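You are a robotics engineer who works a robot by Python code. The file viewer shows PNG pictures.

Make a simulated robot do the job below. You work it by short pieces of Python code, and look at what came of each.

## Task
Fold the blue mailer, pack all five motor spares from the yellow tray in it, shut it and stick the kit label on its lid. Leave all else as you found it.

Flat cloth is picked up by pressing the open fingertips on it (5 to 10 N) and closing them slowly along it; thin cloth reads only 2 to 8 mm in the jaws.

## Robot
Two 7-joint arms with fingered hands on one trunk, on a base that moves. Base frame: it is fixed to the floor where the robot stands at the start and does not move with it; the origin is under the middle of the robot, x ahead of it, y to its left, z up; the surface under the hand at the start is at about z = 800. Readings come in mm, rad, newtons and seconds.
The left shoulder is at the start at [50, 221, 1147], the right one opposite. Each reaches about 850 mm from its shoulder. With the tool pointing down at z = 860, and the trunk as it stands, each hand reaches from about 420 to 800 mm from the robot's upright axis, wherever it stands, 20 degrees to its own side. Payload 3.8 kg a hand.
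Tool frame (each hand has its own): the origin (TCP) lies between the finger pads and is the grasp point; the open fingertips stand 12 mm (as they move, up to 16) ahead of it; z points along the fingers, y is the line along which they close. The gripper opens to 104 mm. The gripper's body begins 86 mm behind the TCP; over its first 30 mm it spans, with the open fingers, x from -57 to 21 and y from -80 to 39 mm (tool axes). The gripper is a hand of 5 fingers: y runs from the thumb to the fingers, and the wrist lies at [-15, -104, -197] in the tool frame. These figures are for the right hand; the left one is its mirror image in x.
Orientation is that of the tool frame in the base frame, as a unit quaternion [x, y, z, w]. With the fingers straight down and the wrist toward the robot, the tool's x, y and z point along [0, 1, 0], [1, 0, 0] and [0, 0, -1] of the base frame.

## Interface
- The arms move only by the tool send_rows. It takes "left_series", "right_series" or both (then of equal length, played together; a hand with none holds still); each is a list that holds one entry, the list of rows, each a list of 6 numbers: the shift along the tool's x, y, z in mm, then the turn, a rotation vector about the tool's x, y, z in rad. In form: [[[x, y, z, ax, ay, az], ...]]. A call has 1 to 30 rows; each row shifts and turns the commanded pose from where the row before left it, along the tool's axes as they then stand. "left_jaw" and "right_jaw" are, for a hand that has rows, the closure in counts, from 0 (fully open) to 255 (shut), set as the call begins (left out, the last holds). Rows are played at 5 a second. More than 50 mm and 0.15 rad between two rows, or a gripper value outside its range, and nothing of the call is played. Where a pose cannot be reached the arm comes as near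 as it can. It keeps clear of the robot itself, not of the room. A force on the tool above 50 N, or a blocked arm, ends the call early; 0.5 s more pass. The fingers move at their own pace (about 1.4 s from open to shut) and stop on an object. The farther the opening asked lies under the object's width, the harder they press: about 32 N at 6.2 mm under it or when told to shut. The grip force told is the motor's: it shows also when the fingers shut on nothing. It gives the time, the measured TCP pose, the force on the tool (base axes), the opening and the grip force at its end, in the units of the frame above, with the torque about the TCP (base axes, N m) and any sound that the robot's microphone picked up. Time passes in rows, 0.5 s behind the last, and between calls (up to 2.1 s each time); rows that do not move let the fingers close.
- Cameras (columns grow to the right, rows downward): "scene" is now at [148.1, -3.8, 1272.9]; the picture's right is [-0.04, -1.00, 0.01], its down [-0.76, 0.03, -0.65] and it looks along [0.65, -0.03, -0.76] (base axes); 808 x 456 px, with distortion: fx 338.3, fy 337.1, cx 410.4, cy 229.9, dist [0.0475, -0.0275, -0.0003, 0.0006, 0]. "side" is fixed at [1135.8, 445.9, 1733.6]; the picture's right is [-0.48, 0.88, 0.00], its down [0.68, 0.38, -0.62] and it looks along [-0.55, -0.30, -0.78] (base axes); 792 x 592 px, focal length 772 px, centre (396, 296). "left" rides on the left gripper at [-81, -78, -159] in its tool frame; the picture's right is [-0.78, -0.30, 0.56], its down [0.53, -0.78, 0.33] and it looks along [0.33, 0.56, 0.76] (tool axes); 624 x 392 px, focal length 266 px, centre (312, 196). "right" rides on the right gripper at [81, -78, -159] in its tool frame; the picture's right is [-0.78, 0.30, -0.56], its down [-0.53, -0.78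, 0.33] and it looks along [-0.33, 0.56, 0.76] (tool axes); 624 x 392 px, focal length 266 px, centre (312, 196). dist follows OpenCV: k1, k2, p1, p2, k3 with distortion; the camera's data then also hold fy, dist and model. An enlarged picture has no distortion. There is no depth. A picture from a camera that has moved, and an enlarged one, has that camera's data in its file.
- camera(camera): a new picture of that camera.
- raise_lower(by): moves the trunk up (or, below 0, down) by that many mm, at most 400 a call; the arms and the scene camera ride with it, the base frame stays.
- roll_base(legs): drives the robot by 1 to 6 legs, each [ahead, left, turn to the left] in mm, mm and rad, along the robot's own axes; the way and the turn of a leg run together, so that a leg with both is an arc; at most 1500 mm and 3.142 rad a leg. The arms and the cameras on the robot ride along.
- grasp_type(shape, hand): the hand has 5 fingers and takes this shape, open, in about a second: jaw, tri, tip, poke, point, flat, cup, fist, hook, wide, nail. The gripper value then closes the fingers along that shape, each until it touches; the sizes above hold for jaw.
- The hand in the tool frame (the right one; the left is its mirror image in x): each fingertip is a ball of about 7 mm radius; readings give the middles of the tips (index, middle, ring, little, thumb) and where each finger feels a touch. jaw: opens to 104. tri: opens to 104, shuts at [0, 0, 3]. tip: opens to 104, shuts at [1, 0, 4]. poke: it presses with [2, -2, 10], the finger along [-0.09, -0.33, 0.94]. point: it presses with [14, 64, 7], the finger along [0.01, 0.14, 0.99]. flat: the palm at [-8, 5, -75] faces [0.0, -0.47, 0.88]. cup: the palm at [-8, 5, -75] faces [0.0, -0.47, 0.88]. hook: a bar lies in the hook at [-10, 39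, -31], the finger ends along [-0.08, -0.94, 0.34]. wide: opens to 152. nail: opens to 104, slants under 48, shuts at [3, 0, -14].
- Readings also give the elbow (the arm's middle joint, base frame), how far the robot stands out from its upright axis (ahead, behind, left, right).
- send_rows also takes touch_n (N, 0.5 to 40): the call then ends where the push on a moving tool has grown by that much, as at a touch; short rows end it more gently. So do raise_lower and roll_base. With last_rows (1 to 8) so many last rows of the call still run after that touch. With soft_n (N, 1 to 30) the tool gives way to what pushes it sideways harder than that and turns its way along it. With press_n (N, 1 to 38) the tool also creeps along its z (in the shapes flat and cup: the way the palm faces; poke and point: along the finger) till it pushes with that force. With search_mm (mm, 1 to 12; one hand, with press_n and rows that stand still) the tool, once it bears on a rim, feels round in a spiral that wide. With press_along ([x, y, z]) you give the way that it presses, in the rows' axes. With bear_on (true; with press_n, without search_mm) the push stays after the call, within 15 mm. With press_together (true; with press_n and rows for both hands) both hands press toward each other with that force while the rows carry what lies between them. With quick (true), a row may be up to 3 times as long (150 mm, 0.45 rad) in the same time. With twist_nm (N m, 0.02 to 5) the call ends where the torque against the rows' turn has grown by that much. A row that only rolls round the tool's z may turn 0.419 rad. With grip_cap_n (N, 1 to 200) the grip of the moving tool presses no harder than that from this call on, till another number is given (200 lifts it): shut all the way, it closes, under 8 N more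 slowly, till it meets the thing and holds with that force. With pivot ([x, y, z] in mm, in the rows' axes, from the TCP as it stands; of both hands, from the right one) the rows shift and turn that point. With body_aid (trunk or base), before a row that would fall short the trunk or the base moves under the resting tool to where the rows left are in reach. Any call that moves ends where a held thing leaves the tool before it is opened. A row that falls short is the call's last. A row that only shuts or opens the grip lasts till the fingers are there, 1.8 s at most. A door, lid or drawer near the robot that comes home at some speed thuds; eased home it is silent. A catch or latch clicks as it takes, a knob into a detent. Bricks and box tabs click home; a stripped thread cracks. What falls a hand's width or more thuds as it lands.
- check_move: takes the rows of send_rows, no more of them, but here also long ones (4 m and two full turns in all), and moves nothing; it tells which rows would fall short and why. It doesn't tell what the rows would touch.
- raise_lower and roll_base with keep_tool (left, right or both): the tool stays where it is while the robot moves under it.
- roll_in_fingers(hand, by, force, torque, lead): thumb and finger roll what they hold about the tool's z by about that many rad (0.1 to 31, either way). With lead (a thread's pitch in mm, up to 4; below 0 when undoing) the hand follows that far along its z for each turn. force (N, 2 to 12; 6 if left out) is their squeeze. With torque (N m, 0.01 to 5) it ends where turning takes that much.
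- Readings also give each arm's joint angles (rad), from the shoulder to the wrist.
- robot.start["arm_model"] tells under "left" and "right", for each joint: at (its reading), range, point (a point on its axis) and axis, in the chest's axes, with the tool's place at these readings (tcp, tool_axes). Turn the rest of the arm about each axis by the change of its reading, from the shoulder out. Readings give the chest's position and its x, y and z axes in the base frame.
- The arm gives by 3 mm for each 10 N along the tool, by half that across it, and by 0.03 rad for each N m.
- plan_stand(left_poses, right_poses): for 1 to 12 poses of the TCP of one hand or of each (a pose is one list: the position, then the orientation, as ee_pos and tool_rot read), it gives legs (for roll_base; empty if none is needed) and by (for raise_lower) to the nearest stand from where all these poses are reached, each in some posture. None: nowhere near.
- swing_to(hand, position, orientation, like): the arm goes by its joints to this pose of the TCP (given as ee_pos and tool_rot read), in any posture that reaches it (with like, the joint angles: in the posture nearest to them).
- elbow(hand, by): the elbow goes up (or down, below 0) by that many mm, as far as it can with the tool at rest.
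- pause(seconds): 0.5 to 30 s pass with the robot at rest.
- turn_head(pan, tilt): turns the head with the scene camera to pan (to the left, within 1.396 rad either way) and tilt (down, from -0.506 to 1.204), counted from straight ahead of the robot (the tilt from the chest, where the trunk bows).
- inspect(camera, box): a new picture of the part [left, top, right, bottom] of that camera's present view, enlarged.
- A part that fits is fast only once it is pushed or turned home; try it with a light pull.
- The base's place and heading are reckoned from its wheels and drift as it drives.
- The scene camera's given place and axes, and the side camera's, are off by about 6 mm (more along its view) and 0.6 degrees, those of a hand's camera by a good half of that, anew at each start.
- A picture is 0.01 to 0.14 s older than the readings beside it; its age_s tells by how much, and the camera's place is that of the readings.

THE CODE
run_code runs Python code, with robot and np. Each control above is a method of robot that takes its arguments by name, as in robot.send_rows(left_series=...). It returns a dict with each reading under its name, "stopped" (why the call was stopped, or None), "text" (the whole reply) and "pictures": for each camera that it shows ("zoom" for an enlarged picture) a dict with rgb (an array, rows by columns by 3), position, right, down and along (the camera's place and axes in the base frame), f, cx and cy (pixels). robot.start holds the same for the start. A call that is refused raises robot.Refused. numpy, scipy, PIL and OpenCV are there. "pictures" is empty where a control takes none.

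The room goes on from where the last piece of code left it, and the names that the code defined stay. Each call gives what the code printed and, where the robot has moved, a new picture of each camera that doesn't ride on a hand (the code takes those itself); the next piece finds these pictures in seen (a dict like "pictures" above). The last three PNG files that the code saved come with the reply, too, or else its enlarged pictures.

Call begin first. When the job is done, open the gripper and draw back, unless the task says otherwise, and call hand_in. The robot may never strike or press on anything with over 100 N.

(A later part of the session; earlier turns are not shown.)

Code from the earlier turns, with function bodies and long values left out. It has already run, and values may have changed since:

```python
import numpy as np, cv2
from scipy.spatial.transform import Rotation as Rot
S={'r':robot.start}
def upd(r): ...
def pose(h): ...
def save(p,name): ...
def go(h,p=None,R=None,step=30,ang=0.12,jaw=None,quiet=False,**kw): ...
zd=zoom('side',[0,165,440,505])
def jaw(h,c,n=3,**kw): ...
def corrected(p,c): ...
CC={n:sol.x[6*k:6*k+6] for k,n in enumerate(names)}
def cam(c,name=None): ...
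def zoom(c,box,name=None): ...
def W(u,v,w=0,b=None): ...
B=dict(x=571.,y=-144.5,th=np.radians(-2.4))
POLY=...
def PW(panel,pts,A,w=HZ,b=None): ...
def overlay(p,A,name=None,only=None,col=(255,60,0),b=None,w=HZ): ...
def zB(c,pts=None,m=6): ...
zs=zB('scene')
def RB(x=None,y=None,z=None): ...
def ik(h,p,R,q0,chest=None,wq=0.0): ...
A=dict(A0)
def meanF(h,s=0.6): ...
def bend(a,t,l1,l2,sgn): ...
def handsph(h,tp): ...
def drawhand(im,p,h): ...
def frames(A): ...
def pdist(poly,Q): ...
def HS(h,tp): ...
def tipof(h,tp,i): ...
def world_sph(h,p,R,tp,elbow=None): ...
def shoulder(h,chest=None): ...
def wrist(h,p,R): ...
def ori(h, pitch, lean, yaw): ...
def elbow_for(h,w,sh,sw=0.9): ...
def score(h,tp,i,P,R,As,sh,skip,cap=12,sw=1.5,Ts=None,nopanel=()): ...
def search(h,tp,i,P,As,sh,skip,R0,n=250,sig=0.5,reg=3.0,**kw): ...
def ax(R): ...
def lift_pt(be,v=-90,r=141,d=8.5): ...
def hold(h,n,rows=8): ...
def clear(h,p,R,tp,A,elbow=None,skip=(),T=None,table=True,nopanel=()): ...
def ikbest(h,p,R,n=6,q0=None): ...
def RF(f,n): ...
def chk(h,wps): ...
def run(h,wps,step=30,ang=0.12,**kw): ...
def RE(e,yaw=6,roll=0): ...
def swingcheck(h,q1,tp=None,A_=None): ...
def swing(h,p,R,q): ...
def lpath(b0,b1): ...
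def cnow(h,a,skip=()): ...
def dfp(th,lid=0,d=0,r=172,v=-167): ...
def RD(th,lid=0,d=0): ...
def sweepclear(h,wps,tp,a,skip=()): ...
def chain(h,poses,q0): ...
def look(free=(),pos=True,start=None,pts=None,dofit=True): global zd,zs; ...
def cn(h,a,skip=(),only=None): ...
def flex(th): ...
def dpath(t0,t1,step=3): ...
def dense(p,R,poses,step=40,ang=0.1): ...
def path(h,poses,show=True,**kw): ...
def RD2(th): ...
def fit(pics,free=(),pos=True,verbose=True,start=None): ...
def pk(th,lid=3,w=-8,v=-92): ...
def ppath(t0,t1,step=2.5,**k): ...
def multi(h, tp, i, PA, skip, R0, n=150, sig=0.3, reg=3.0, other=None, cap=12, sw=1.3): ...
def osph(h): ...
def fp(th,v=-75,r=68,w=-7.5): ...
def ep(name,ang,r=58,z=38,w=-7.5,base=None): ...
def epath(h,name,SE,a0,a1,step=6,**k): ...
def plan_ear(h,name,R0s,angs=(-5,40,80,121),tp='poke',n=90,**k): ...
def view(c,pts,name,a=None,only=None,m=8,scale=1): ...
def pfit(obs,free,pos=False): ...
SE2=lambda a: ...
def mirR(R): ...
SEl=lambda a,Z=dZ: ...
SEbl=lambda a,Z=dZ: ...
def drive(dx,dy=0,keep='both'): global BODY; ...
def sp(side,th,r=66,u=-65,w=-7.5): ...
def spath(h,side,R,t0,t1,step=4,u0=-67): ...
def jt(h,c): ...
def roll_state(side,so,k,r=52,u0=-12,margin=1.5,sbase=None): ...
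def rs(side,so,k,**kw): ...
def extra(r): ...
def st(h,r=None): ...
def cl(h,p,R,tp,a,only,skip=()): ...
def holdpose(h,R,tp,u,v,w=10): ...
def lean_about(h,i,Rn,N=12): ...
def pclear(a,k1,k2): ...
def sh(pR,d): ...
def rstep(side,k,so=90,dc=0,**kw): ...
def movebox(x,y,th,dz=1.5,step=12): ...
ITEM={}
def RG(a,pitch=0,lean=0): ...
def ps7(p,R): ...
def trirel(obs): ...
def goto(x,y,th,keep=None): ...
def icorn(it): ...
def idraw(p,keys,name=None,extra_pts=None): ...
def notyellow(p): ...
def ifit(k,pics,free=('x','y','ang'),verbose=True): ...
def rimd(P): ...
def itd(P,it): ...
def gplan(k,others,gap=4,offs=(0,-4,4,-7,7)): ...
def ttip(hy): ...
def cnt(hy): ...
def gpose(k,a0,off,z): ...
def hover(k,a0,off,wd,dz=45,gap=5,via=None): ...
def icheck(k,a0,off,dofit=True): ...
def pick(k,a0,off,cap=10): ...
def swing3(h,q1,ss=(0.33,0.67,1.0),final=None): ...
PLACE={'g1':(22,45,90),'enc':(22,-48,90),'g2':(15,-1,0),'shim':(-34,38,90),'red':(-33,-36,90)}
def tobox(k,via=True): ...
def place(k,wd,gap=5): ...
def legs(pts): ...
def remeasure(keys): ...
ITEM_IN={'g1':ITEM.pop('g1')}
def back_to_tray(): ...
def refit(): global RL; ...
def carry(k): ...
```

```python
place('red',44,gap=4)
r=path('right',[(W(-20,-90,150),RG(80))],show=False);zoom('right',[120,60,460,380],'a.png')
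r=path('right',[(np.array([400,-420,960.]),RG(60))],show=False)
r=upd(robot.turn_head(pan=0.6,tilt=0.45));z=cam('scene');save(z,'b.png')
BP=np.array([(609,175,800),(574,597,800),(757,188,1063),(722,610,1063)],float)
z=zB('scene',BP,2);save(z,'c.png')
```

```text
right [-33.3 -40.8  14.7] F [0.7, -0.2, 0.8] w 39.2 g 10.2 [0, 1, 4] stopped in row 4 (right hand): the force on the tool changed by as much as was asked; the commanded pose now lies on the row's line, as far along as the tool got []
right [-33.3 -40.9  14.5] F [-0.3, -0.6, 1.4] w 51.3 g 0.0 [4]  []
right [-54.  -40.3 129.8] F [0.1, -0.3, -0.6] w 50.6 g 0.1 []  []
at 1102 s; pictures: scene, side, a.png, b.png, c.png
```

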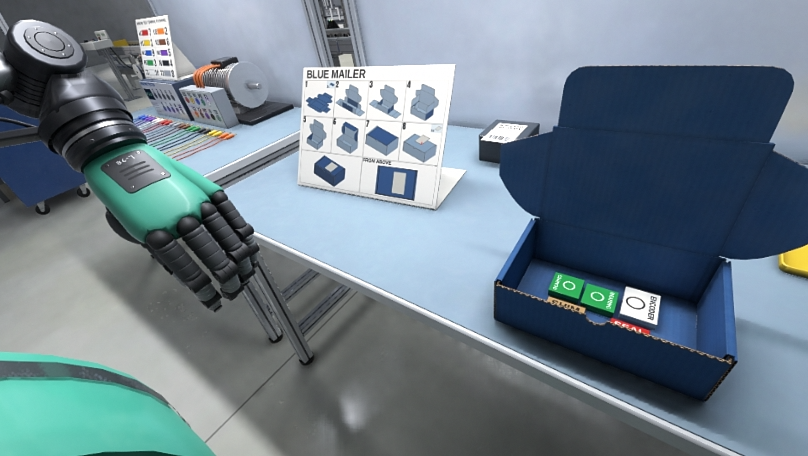

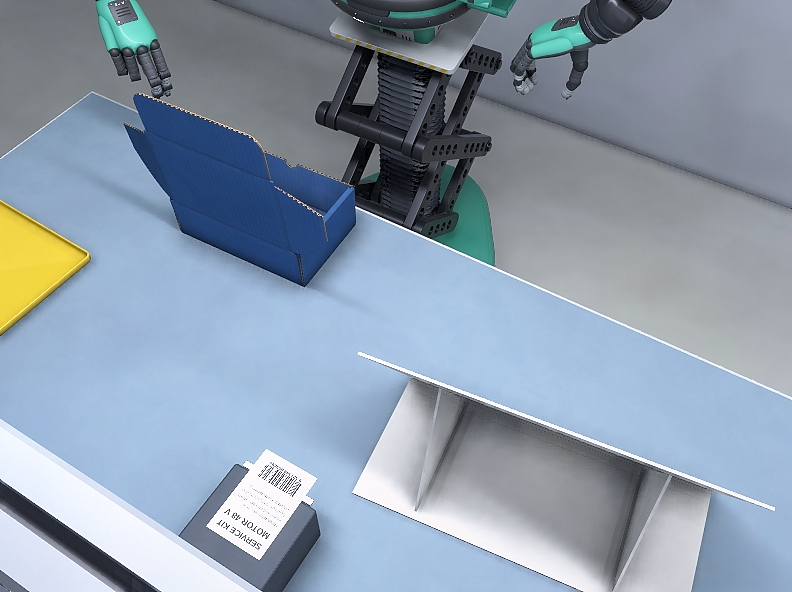

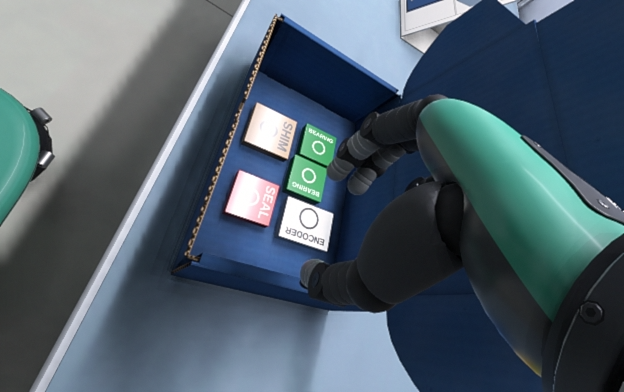

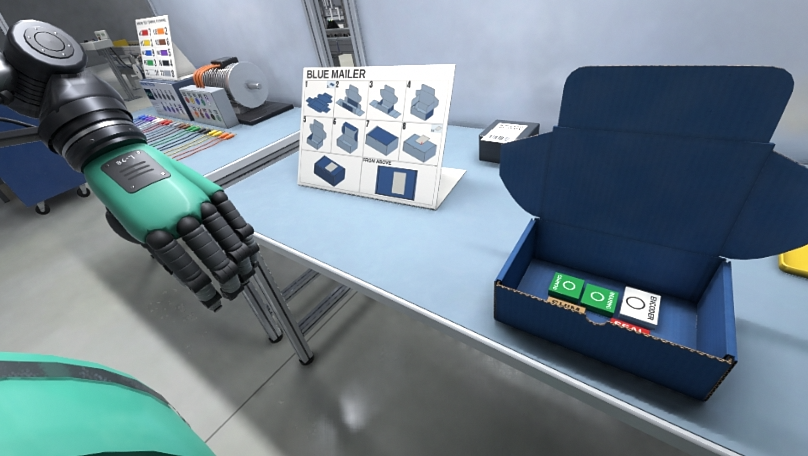

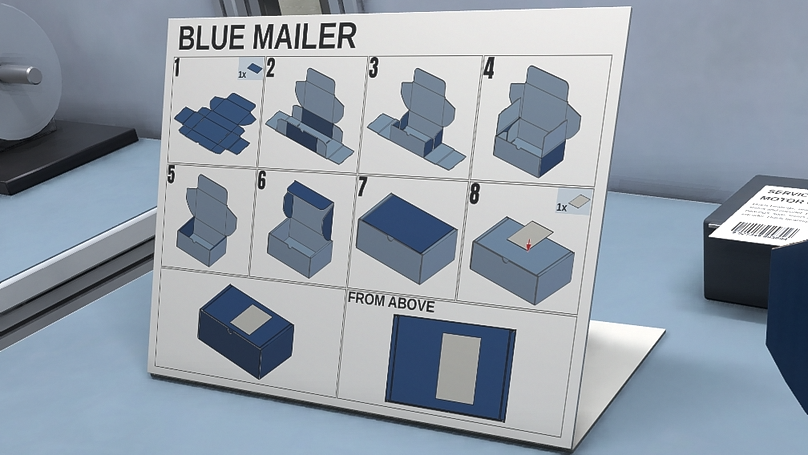

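```python
z=zoom('scene',[358,155,440,207],'a.png');zab=z
z=zoom('scene',[330,115,445,168],'b.png')
z=zoom('scene',[300,148,365,195],'c.png')
```

```text
at 1102 s; pictures: a.png, b.png, c.png
```

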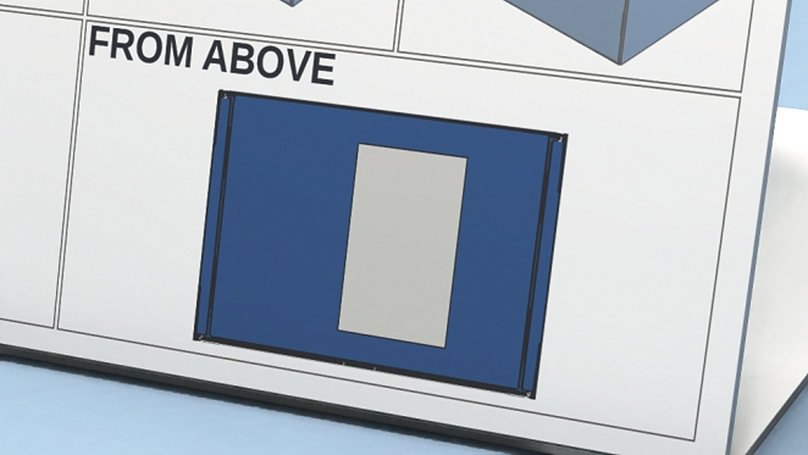

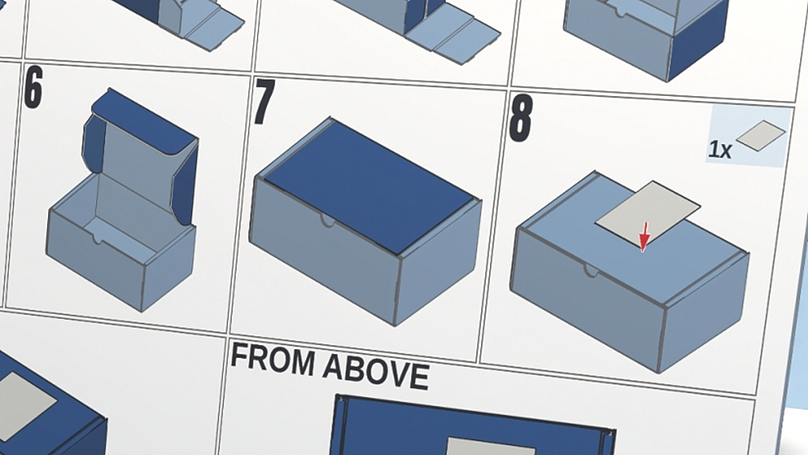

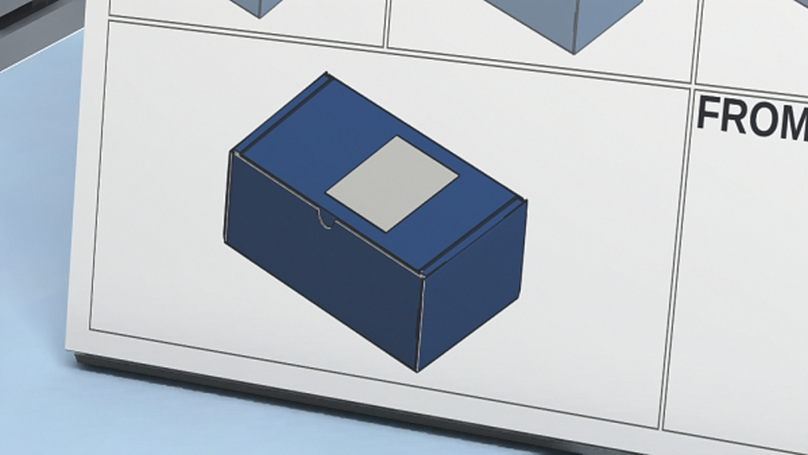

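```python
Hh=cv2.getPerspectiveTransform(np.float32([(219,90),(568,135),(534,399),(193,339)]),np.float32([(78,122),(78,-122),(-78,-122),(-78,122)]))
print(cv2.perspectiveTransform(np.float32([[(359,143),(467,157),(445,348),(338,330)]]),Hh)[0].round(1))
r=upd(robot.raise_lower(by=60))
goto(-100,-165,0.0)
r=upd(robot.turn_head(pan=0.25,tilt=0.45))
DP=np.array([(830,50,800),(830,200,800),(1000,200,900),(1000,50,900)],float)
zl=zB('scene',DP,2);save(zl,'a.png')
zl2=zoom('side',[170,435,340,592],'b.png')
print(S['r']['left_joint angles'],S['r']['right_joint angles'],pose('left')[0],pose('right')[0])
```

```text
[[ 57.3  17.6]
 [ 57.6 -57.4]
 [-56.9 -58.2]
 [-57.   17.4]]
base [-97.4, -166.9, 0.01] None
[0.721, 2.477, -0.745, 2.101, -0.262, 1.433, 1.272] [1.023, 0.904, -0.457, 1.859, 1.513, -1.557, -0.335] [ 145.2  220.8 1059.8] [ 401.6 -367.2 1020.1]
at 1106 s; pictures: scene, side, a.png, b.png
```

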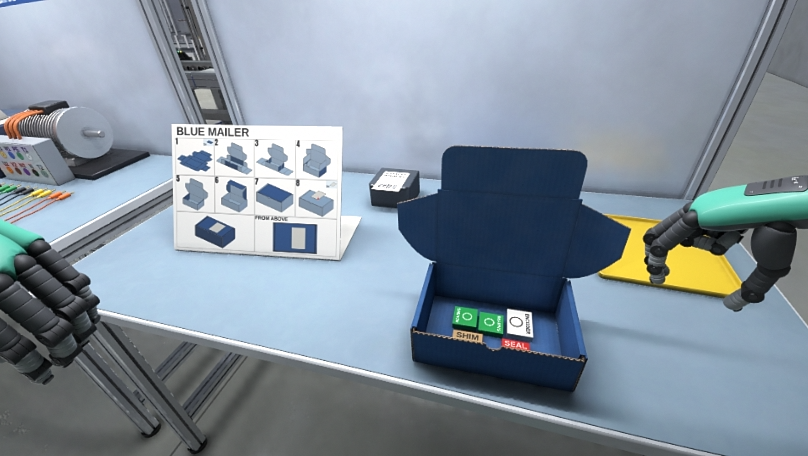

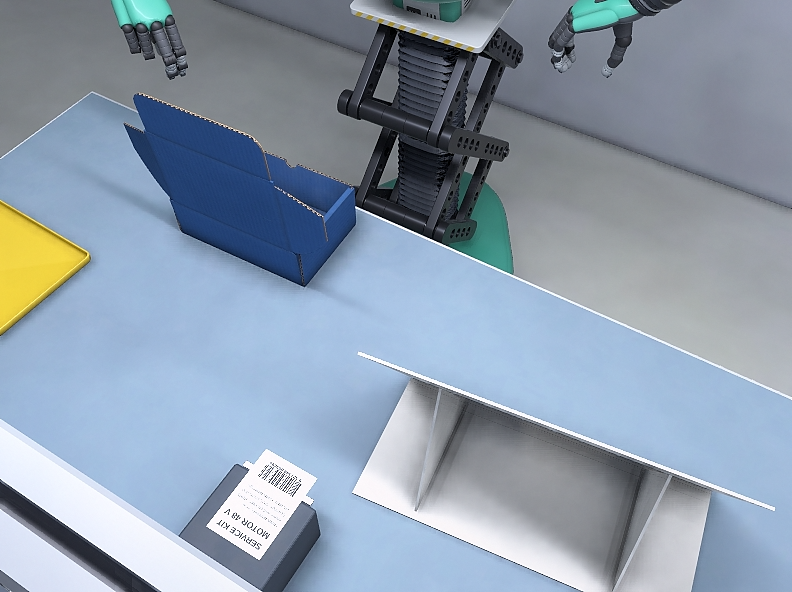

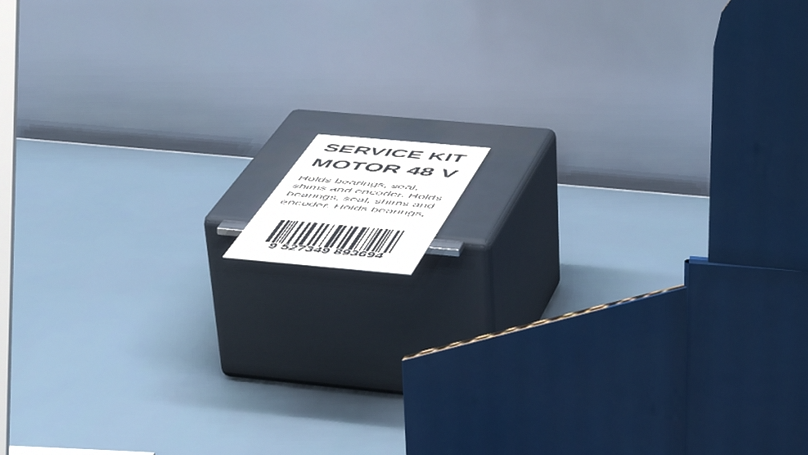

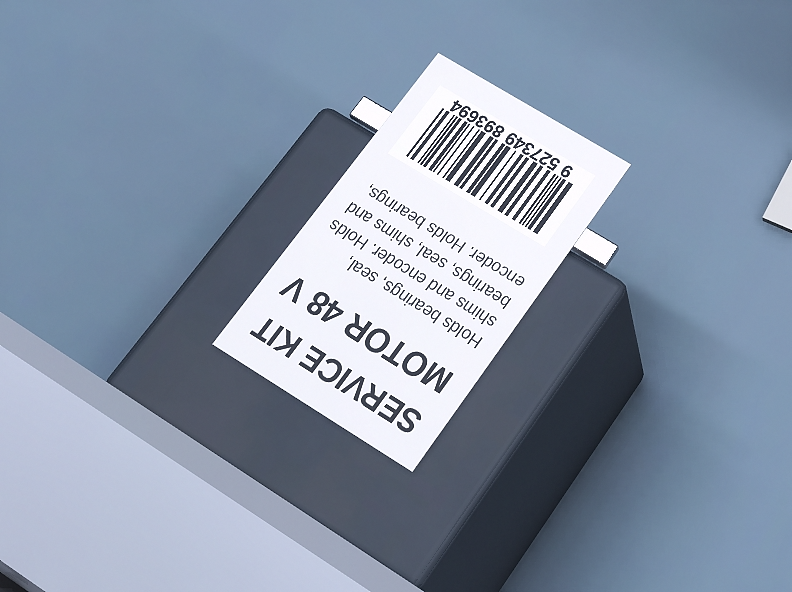

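```python
DR={'R':Rot.identity(),'t':np.zeros(3)}
_corr0=corrected
def corrected(p,c):
    q=_corr0(p,c)
    if c is CC['side']:
        q=dict(q,position=DR['R'].apply(q['position'])+DR['t'],**{k:DR['R'].apply(q[k]) for k in('right','down','along')})
    return q
def allpts(a=None): return np.vstack([PW(n,POLY[n],a or A) for n in POLY])
def rereg():
    zs_=zB('scene',allpts(),12);zd_=zB('side',allpts(),12)
    fit([zd_],[],True,verbose=False);b1=dict(B);fit([zs_],[],True,verbose=False);b2=dict(B)
    dR=Rot.from_rotvec([0,0,b2['th']-b1['th']]);t=np.array([b2['x'],b2['y'],0])-dR.apply([b1['x'],b1['y'],0])
    DR['R'],DR['t']=dR*DR['R'],dR.apply(DR['t'])+t;print('side shift',round(b2['x']-b1['x'],1),round(b2['y']-b1['y'],1),round(np.degrees(b2['th']-b1['th']),2))
r=upd(robot.turn_head(pan=0,tilt=0.6));rereg();look(['lid','dr','dl','tuck'],True)
def tpinch(beta,lead=0,lid=None,r=55,v=-30):
    a=dict(A,tuck=beta,lid=A['lid'] if lid is None else lid);P=PW('tuck',[(307.5+r,v)],a)[0]
    t=np.radians(a['b']+a['lid']+beta+lead)   # direction of the tuck from +u, over the top
    d=np.array([np.cos(t),0,np.sin(t)]);n=np.array([np.sin(t),0,-np.cos(t)])
    R=RB(y=n,z=-d);return P-R.apply([0,0,3.5]),R,a
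q=np.array(S['r']['right_joint angles'])
for be,ld in((0,0),(15,15),(40,12),(70,0),(100,-12)):
    p,R,a=tpinch(be,ld);s=ik('right',p,R,q,wq=3);q=s[0]
    print(be,p.round(),round(np.linalg.norm(wrist('right',p,R)-shoulder('right'))),q.round(2),round(s[1],1),round(s[3],2),cl('right',p,R,ttip(9),a,['f','sr','tr','lid','dr']))
```

```text
side shift -2.0 3.6 0.11
B=(462.2,-164.8,0.06 deg) {'f': 87.0, 'b': 87.5, 'efl': 90.0, 'efr': 90.0, 'ebl': 90.0, 'ebr': 90.0, 'sl': 90.0, 'sr': 90.0, 'tl': 90.0, 'tr': 90.0, 'il': 90.0, 'ir': 90.0, 'lid': -3.1, 'dl': -2.0, 'dr': 15.6, 'tuck': 0.0} cost 2879
0 [ 563. -195. 1090.] 573 [ 1.95  0.22 -1.46  1.    1.29 -1.44  0.79] 0.0 0.57 (45.7, 'lid', 't4')
15 [ 546. -195. 1089.] 459 [ 1.88  0.51 -1.52  1.68  0.71 -1.3   1.28] 0.0 0.71 (43.4, 'lid', 't4')
40 [ 523. -195. 1080.] 395 [ 1.62  0.6  -1.48  1.96  0.07 -1.38  1.48] 0.0 0.55 (43.9, 'lid', 't4')
70 [ 504. -195. 1057.] 383 [ 1.14  0.58 -1.27  2.02 -0.62 -1.31  1.45] 0.0 0.5 (45.7, 'lid', 't4')
100 [ 499. -195. 1028.] 424 [ 0.86  0.51 -1.2   1.84 -1.25 -1.19  1.71] 0.0 0.67 (44.1, 'lid', 't1')
at 1107 s; pictures: scene, side, a.png, b.png
```

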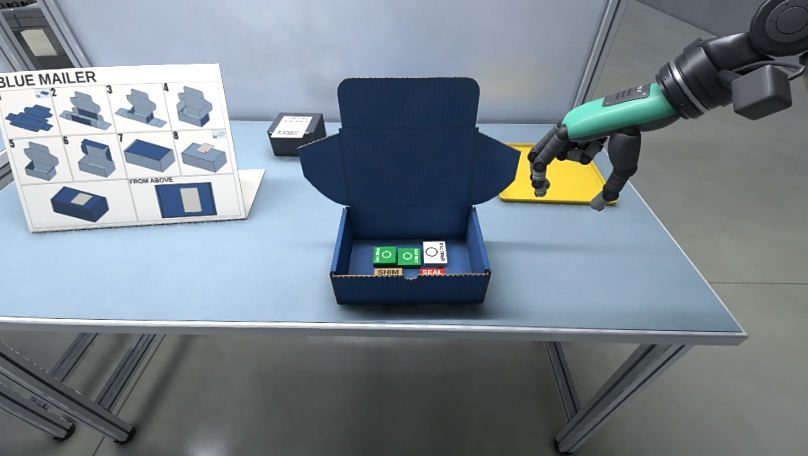

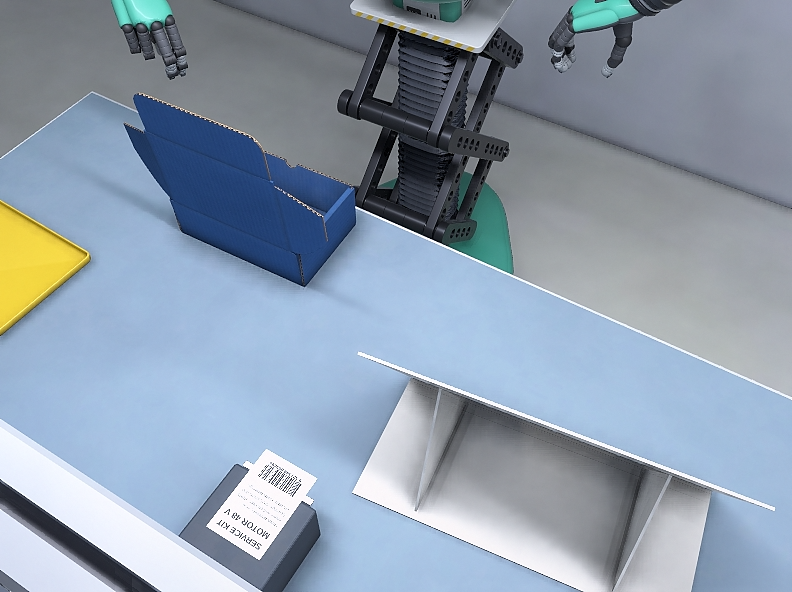

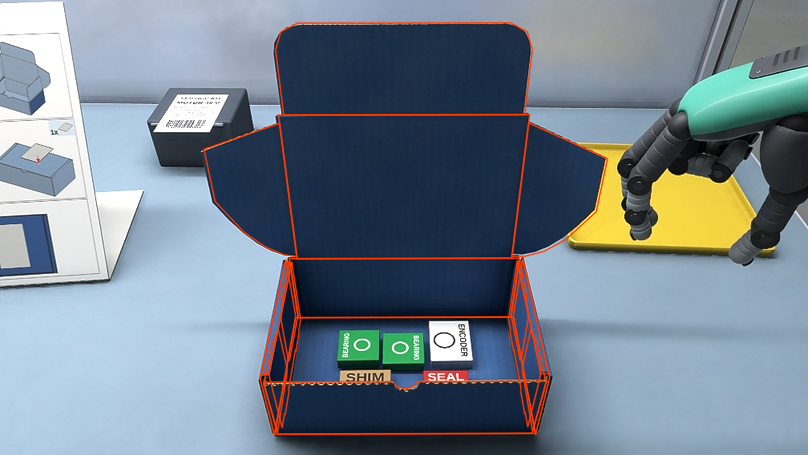

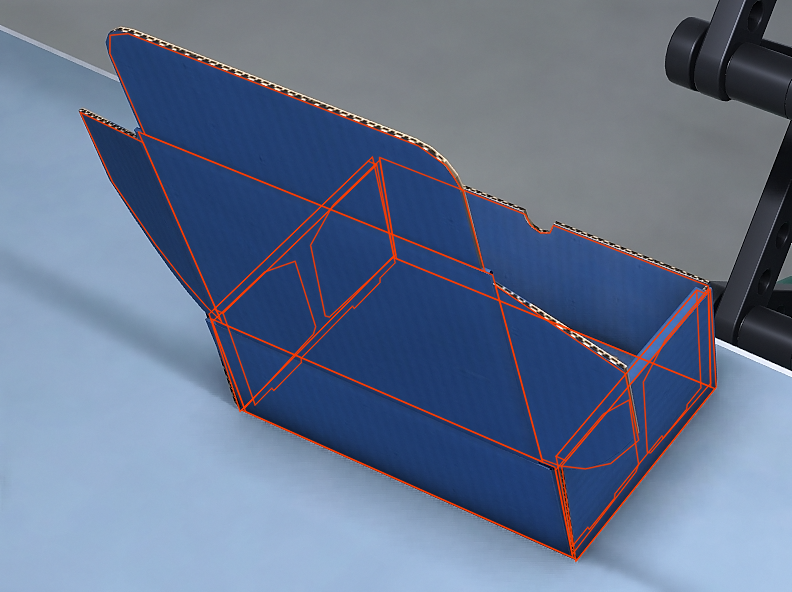

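```python
A.update(dl=0)
RLp=rs('l',90,180)[1];P=np.array([330,80,960.])
sol=[s for s in ikbest('left',P,RLp,12) if s[0][0]>0.8 and s[0][5]>0 and s[0][1]<1.45];print([s[0] for s in sol[:6]])
q1=np.array(max(sol,key=lambda s:s[1])[0]);print(min(x[1] for x in swingcheck('left',q1)))
r=swing('left',P,RLp,q1)
goto(-50,-165,0.0);print(pose('left')[0],pose('right')[0])
look([],True)
chk('left',[(W(-14,117,130),RLp),(W(-14,117,50),RLp)])
```

```text
[[1.58, 1.31, -1.37, 1.88, -1.03, 1.31, 2.07], [1.32, 1.29, -1.07, 1.88, -1.09, 1.37, 2.1], [1.42, 1.3, -1.19, 1.88, -1.06, 1.34, 2.09], [1.23, 1.27, -0.97, 1.88, -1.12, 1.39, 2.12]]
(111.4, 'sl', 'f1')
t=1109.9 stop=None
 left p=[329.7, 80.2, 959.9] q=[1.0, 0.002, 0.0, -0.001] F=[0.0, 0.3, 0.2] w=40.2 g=0.0
[1.491, 1.311, -1.279, 1.881, -1.047, 1.323, 2.08]
base [-51.7, -163.9, 0.013] None
[374.1  81.2 961.5] [ 444.6 -364.4 1023.6]
B=(462.2,-164.8,0.29 deg) {'f': 87.0, 'b': 87.5, 'efl': 90.0, 'efr': 90.0, 'ebl': 90.0, 'ebr': 90.0, 'sl': 90.0, 'sr': 90.0, 'tl': 90.0, 'tr': 90.0, 'il': 90.0, 'ir': 90.0, 'lid': -3.1, 'dr': 15.6} cost 2000
every row is in reach
at 1111 s; pictures: scene, side, a.png, b.png
```

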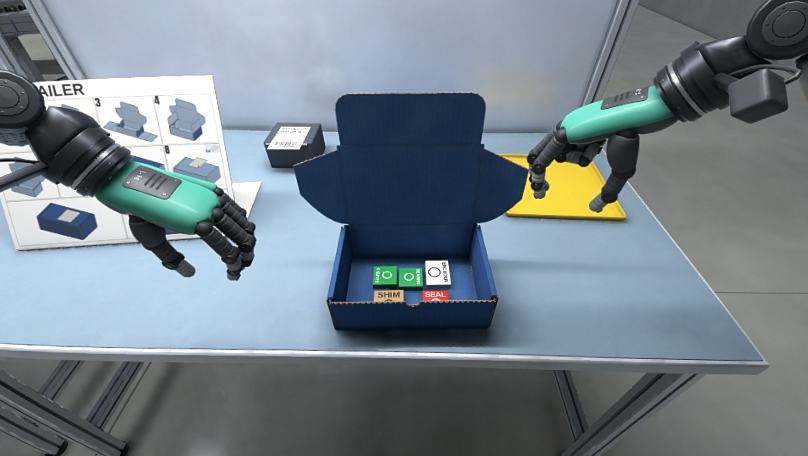

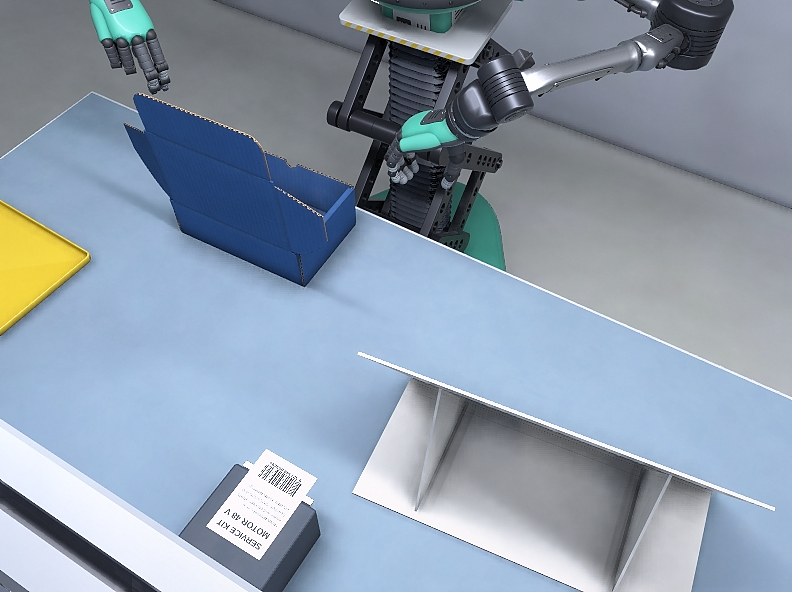

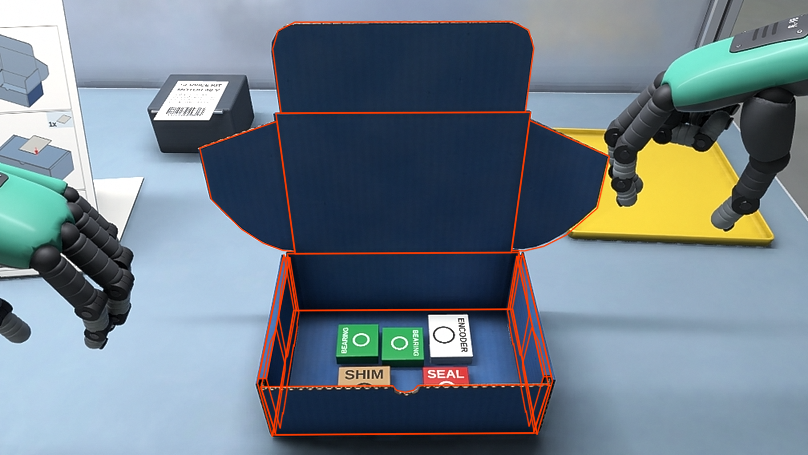

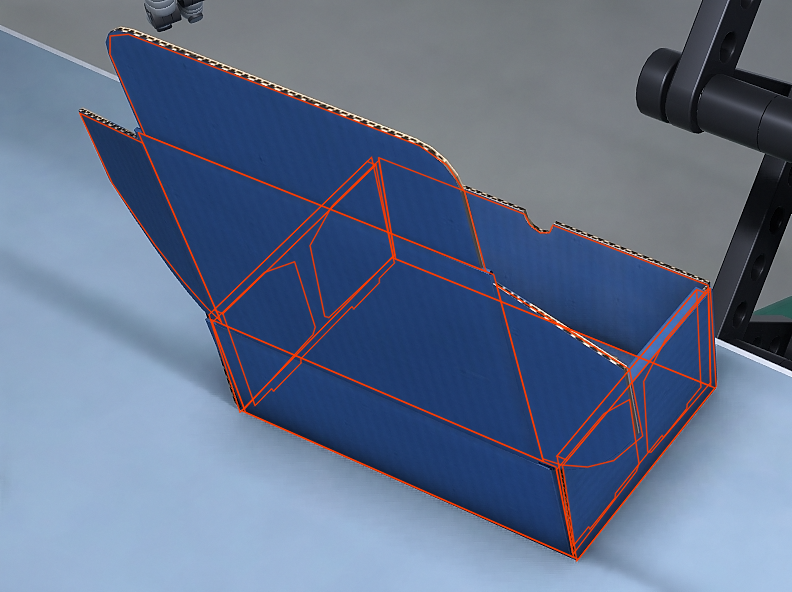

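```python
RLp=rs('l',90,180)[1]
r=path('left',[(W(-8,117,130),RLp),(W(-8,117,48),RLp)],show=False,left_jaw=150)
r=jaw('left',255,5,grip_cap_n=22);st('left')
r=hold('left',10,6)
p,R,a=tpinch(0,0);pre=p+R.apply([0,0,-55])
wps=[(np.array([440,-330,1160.]),RG(30)),(pre,R),(p,R)]
print(sweepclear('right',wps[:2],ttip(25),A))
full=wps+[tpinch(be,ld)[:2] for be,ld in((15,15),(40,12),(70,0),(100,-12))]
if chk('right',full):
    r=path('right',wps[:2],show=False,right_jaw=cnt(24));st('right');print(r['right_joint angles'])
TP=[W(0,-130,150),W(130,-130,150),W(0,110,330),W(130,110,330),W(130,-130,380)]
z2=view('side',TP,'b.png');zoom('right',[150,60,480,350],'c.png');look(['lid','tuck'],True,dofit=False)
```

```text
left [ -5.9 119.4  44. ] F [0.0, 1.2, -0.1] w 4.7 g 21.8 [0, 1, 2, 3, 4]  []
t=1117.1 stop=None
 left p=[455.4, -47.0, 844.4] q=[1.0, 0.0, 0.001, 0.0] F=[-1.9, 1.9, 9.7] w=4.9 g=21.8
left tips [[-10.7, 109.9, 40.1], [3.6, 108.8, 42.7], [21.4, 108.6, 44.5], [35.8, 109.0, 55.9], [-7.0, 128.0, 41.6]] touch [[-10.1, 113.6, 40.1], [4.2, 114.7, 42.4], [21.4, 113.3, 44.8], [35.8, 112.9, 57.7], [-5.8, 123.5, 40.8]]
(26.3, 'tuck', 't1', [80.0, -57.0, 348.0])
every row is in reach
right [105.3 -30.2 344.6] F [0.4, -0.1, 0.1] w 33.7 g 0.0 []  []
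[1.796, 0.204, -1.005, 1.154, 0.953, -1.763, 0.756]
at 1120 s; pictures: scene, side, c.png, a.png, b.png
```

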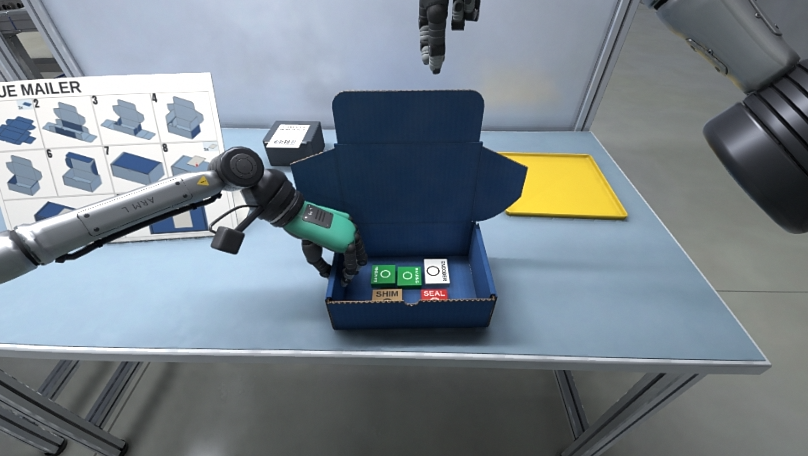

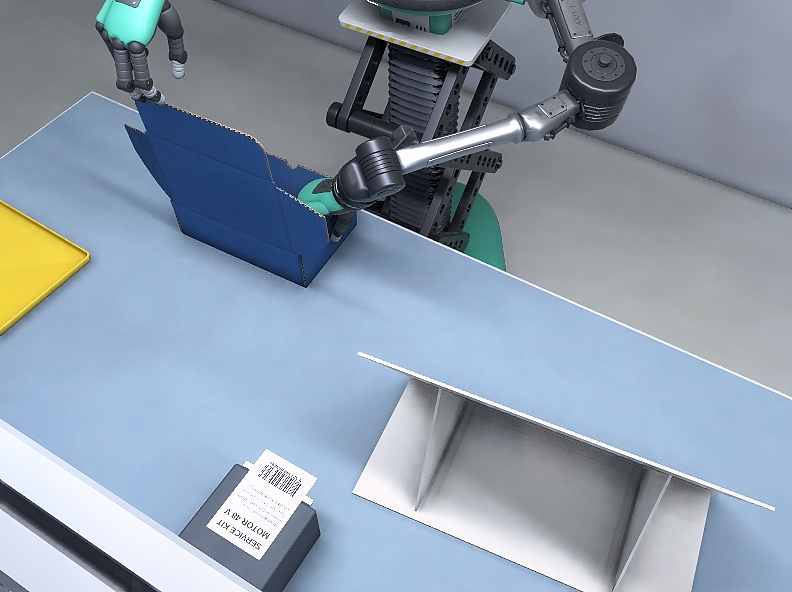

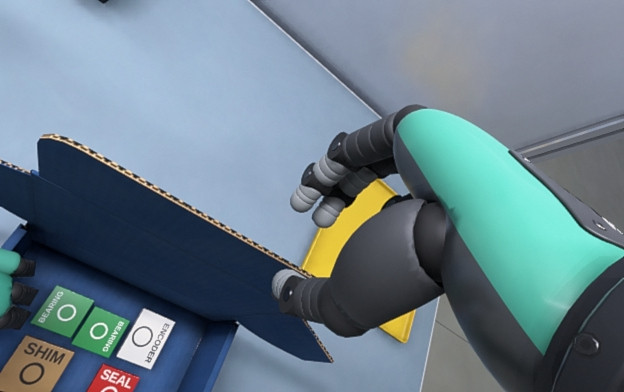

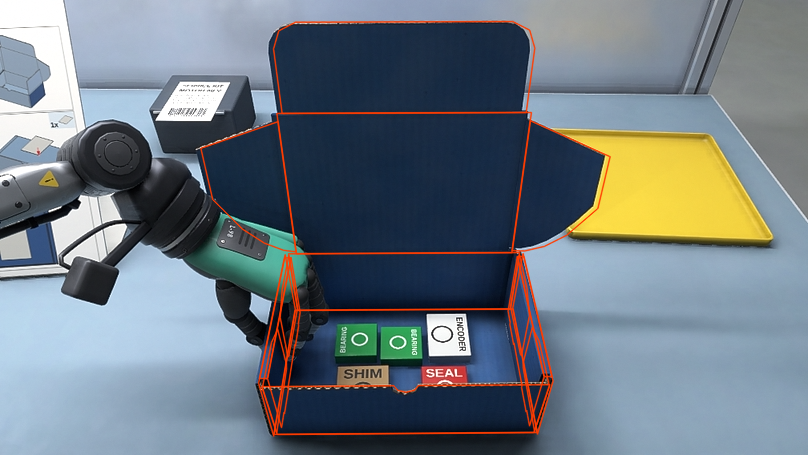

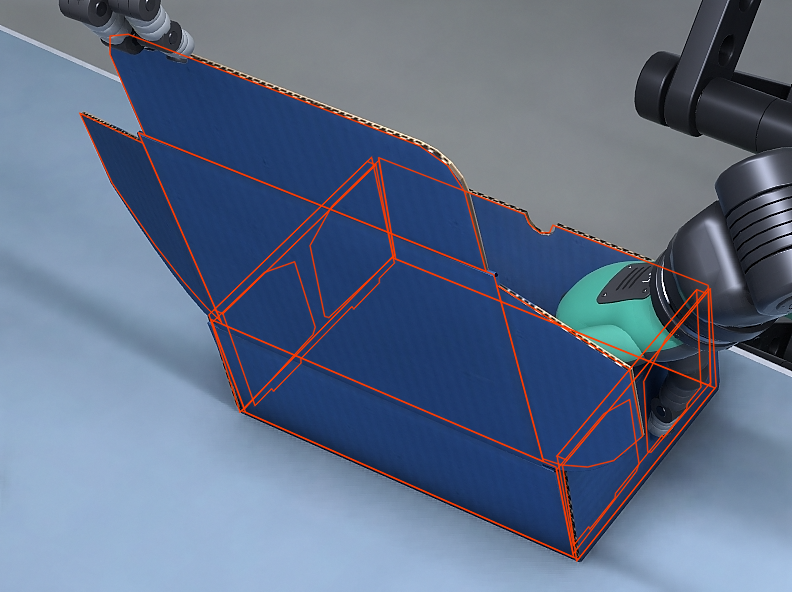

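```python
fit([zs,zd],['lid'],True)
p,R,a=tpinch(0,0)
r=go('right',p,R,step=15,quiet=True);st('right')
r=jaw('right',255,5,grip_cap_n=25);st('right')
LID0=A['lid']
def tstep(be,ld,lid):
    p,R,a=tpinch(be,ld,lid);r=path('right',[(p,R)],show=False);print(be,end=' ');st('right');print('    torque',r['right_torque'],'leftF',r['left_wrist_force']);return r
for be,ld,li in((6,8,LID0+1),(14,13,LID0+2),(22,15,LID0+2),(30,15,LID0+2)):
    r=tstep(be,ld,li)
    if np.linalg.norm(r['right_wrist_force'])>20: break
look(['lid','tuck'],False,start=dict(tuck=28));zoom('right',[100,40,480,380],'c.png');
```

```text
B=(462.6,-162.8,0.80 deg) {'f': 87.0, 'b': 87.5, 'efl': 90.0, 'efr': 90.0, 'ebl': 90.0, 'ebr': 90.0, 'sl': 90.0, 'sr': 90.0, 'tl': 90.0, 'tr': 90.0, 'il': 90.0, 'ir': 90.0, 'lid': -2.7, 'dr': 15.6} cost 2244
right [101.5 -29.5 290.1] F [0.5, 0.7, 0.4] w 33.7 g 0.0 []  []
right [ 98.5 -28.6 287.9] F [0.2, 1.6, -1.6] w 0.1 g 24.8 [0, 1, 4]  []
6 right [ 88.  -30.4 291.3] F [0.0, 2.3, -6.1] w 0.1 g 25.0 [0, 1, 4]  []
    torque [0.05, 0.04, 0.0] leftF [1.3, -1.0, 9.4]
14 right [ 77.3 -31.4 290.2] F [-0.3, 1.9, -4.5] w 0.1 g 25.0 [0, 1, 4]  []
    torque [0.02, 0.12, -0.02] leftF [0.2, -1.3, 10.2]
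22 right [ 67.9 -29.6 290. ] F [-0.4, -1.4, 0.8] w 0.1 g 24.8 [0, 1, 4]  []
    torque [-0.01, 0.19, -0.02] leftF [0.5, 0.4, 10.6]
30 right [ 60.7 -28.7 285.8] F [-1.4, -3.5, 8.1] w 0.1 g 24.8 [0, 1, 4]  []
    torque [0.03, 0.19, -0.02] leftF [1.7, 0.9, 10.0]
B=(462.6,-162.8,0.80 deg) {'f': 87.0, 'b': 87.5, 'efl': 90.0, 'efr': 90.0, 'ebl': 90.0, 'ebr': 90.0, 'sl': 90.0, 'sr': 90.0, 'tl': 90.0, 'tr': 90.0, 'il': 90.0, 'ir': 90.0, 'lid': 2.9, 'dr': 15.6, 'tuck': 17.0} cost 4273
at 1129 s; pictures: scene, side, a.png, b.png, c.png
```

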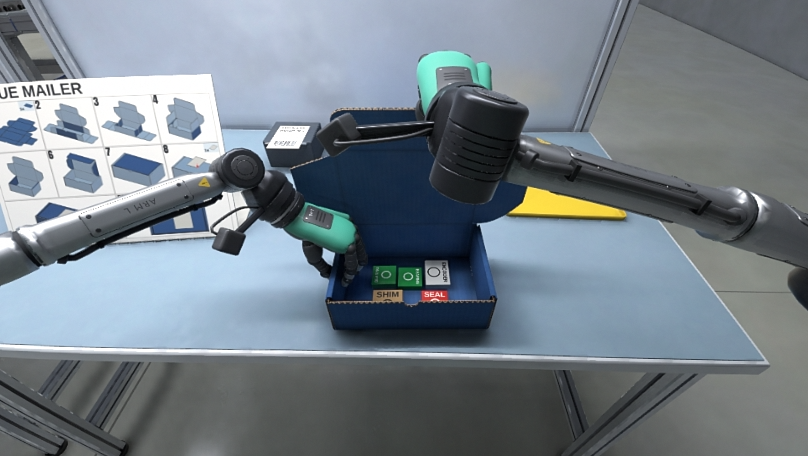

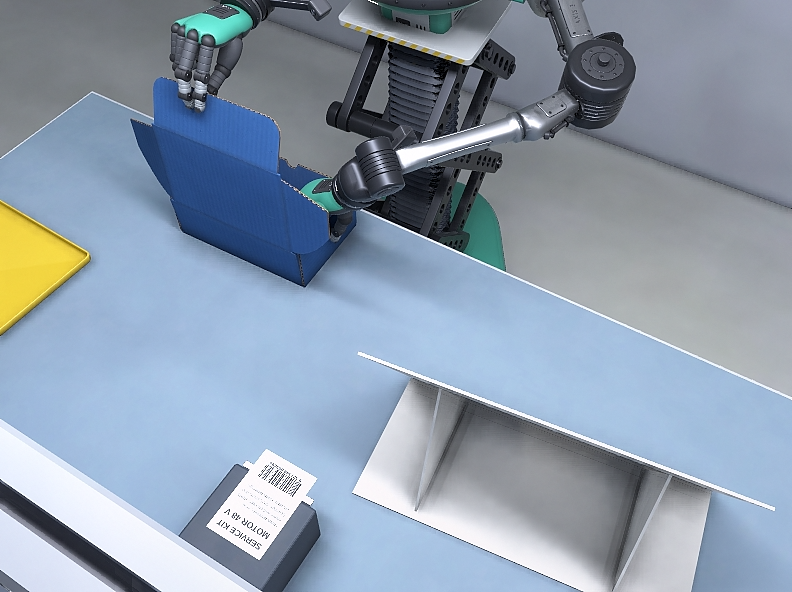

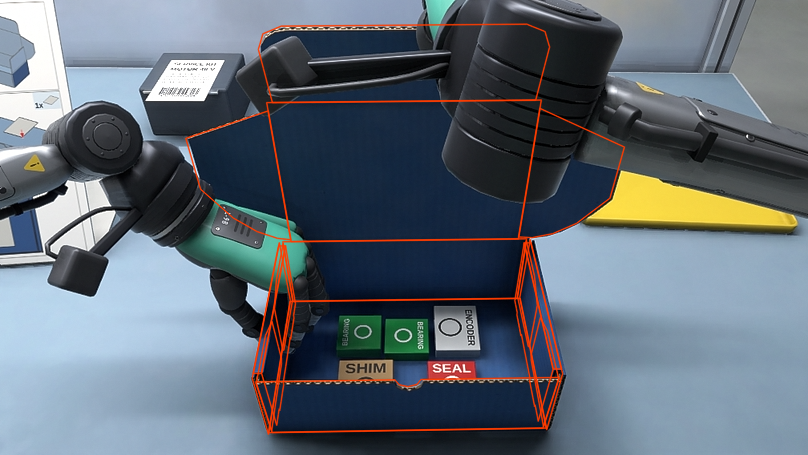

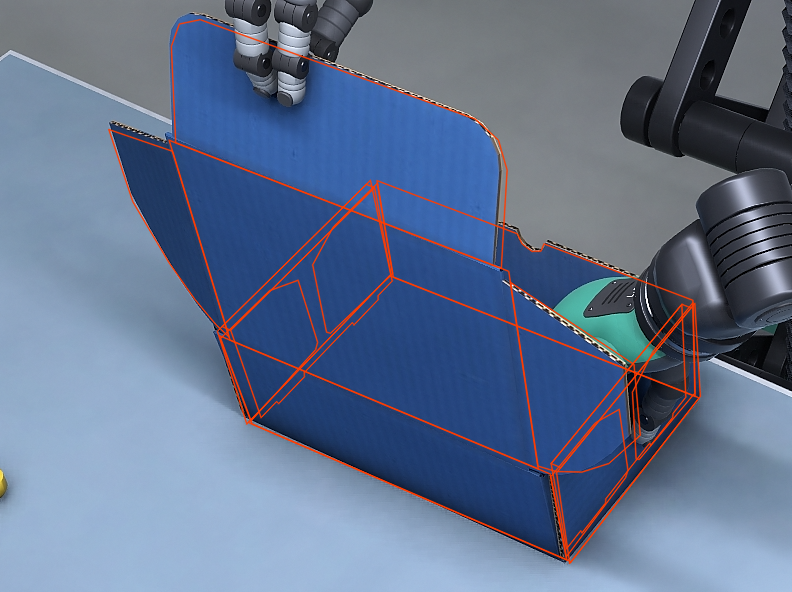

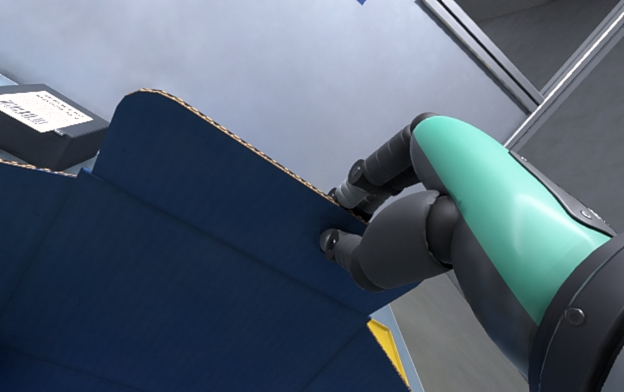

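```python
for be,ld,li in((38,12,LID0+2),(48,8,LID0+2),(58,4,LID0+2),(68,0,LID0+2),(78,-3,LID0+2)):
    r=tstep(be,ld,li)
    if np.linalg.norm(r['right_wrist_force'])>20: break
A.update(lid=LID0+2,tuck=78)
look(['lid','tuck'],False,dofit=False);zoom('right',[100,40,480,380],'c.png');
```

```text
38 right [ 53.6 -29.6 281.9] F [-2.2, -2.1, 11.3] w 0.1 g 25.4 [0, 1, 4]  []
    torque [0.04, 0.11, -0.02] leftF [2.0, 0.4, 9.1]
48 right [ 47.2 -29.9 275.4] F [-2.4, 1.7, 9.9] w 0.1 g 24.6 [0, 1, 4]  []
    torque [-0.12, -0.07, 0.04] leftF [2.5, -1.0, 9.1]
58 right [ 41.7 -29.3 262. ] F [-1.1, -1.6, 7.3] w 0.1 g 25.0 [0, 1, 4]  []
    torque [0.02, -0.06, -0.09] leftF [1.0, -0.2, 8.6]
68 right [ 35.3 -29.  258.7] F [-1.0, 0.6, 6.8] w 0.1 g 24.5 [0, 1, 4]  []
    torque [-0.05, -0.05, 0.0] leftF [1.4, -0.6, 9.8]
78 right [ 32.  -30.4 246. ] F [-1.8, 0.2, 5.6] w 0.1 g 24.6 [0, 1, 4]  []
    torque [-0.02, -0.08, 0.02] leftF [1.9, -1.2, 9.4]
at 1134 s; pictures: scene, side, a.png, b.png, c.png
```

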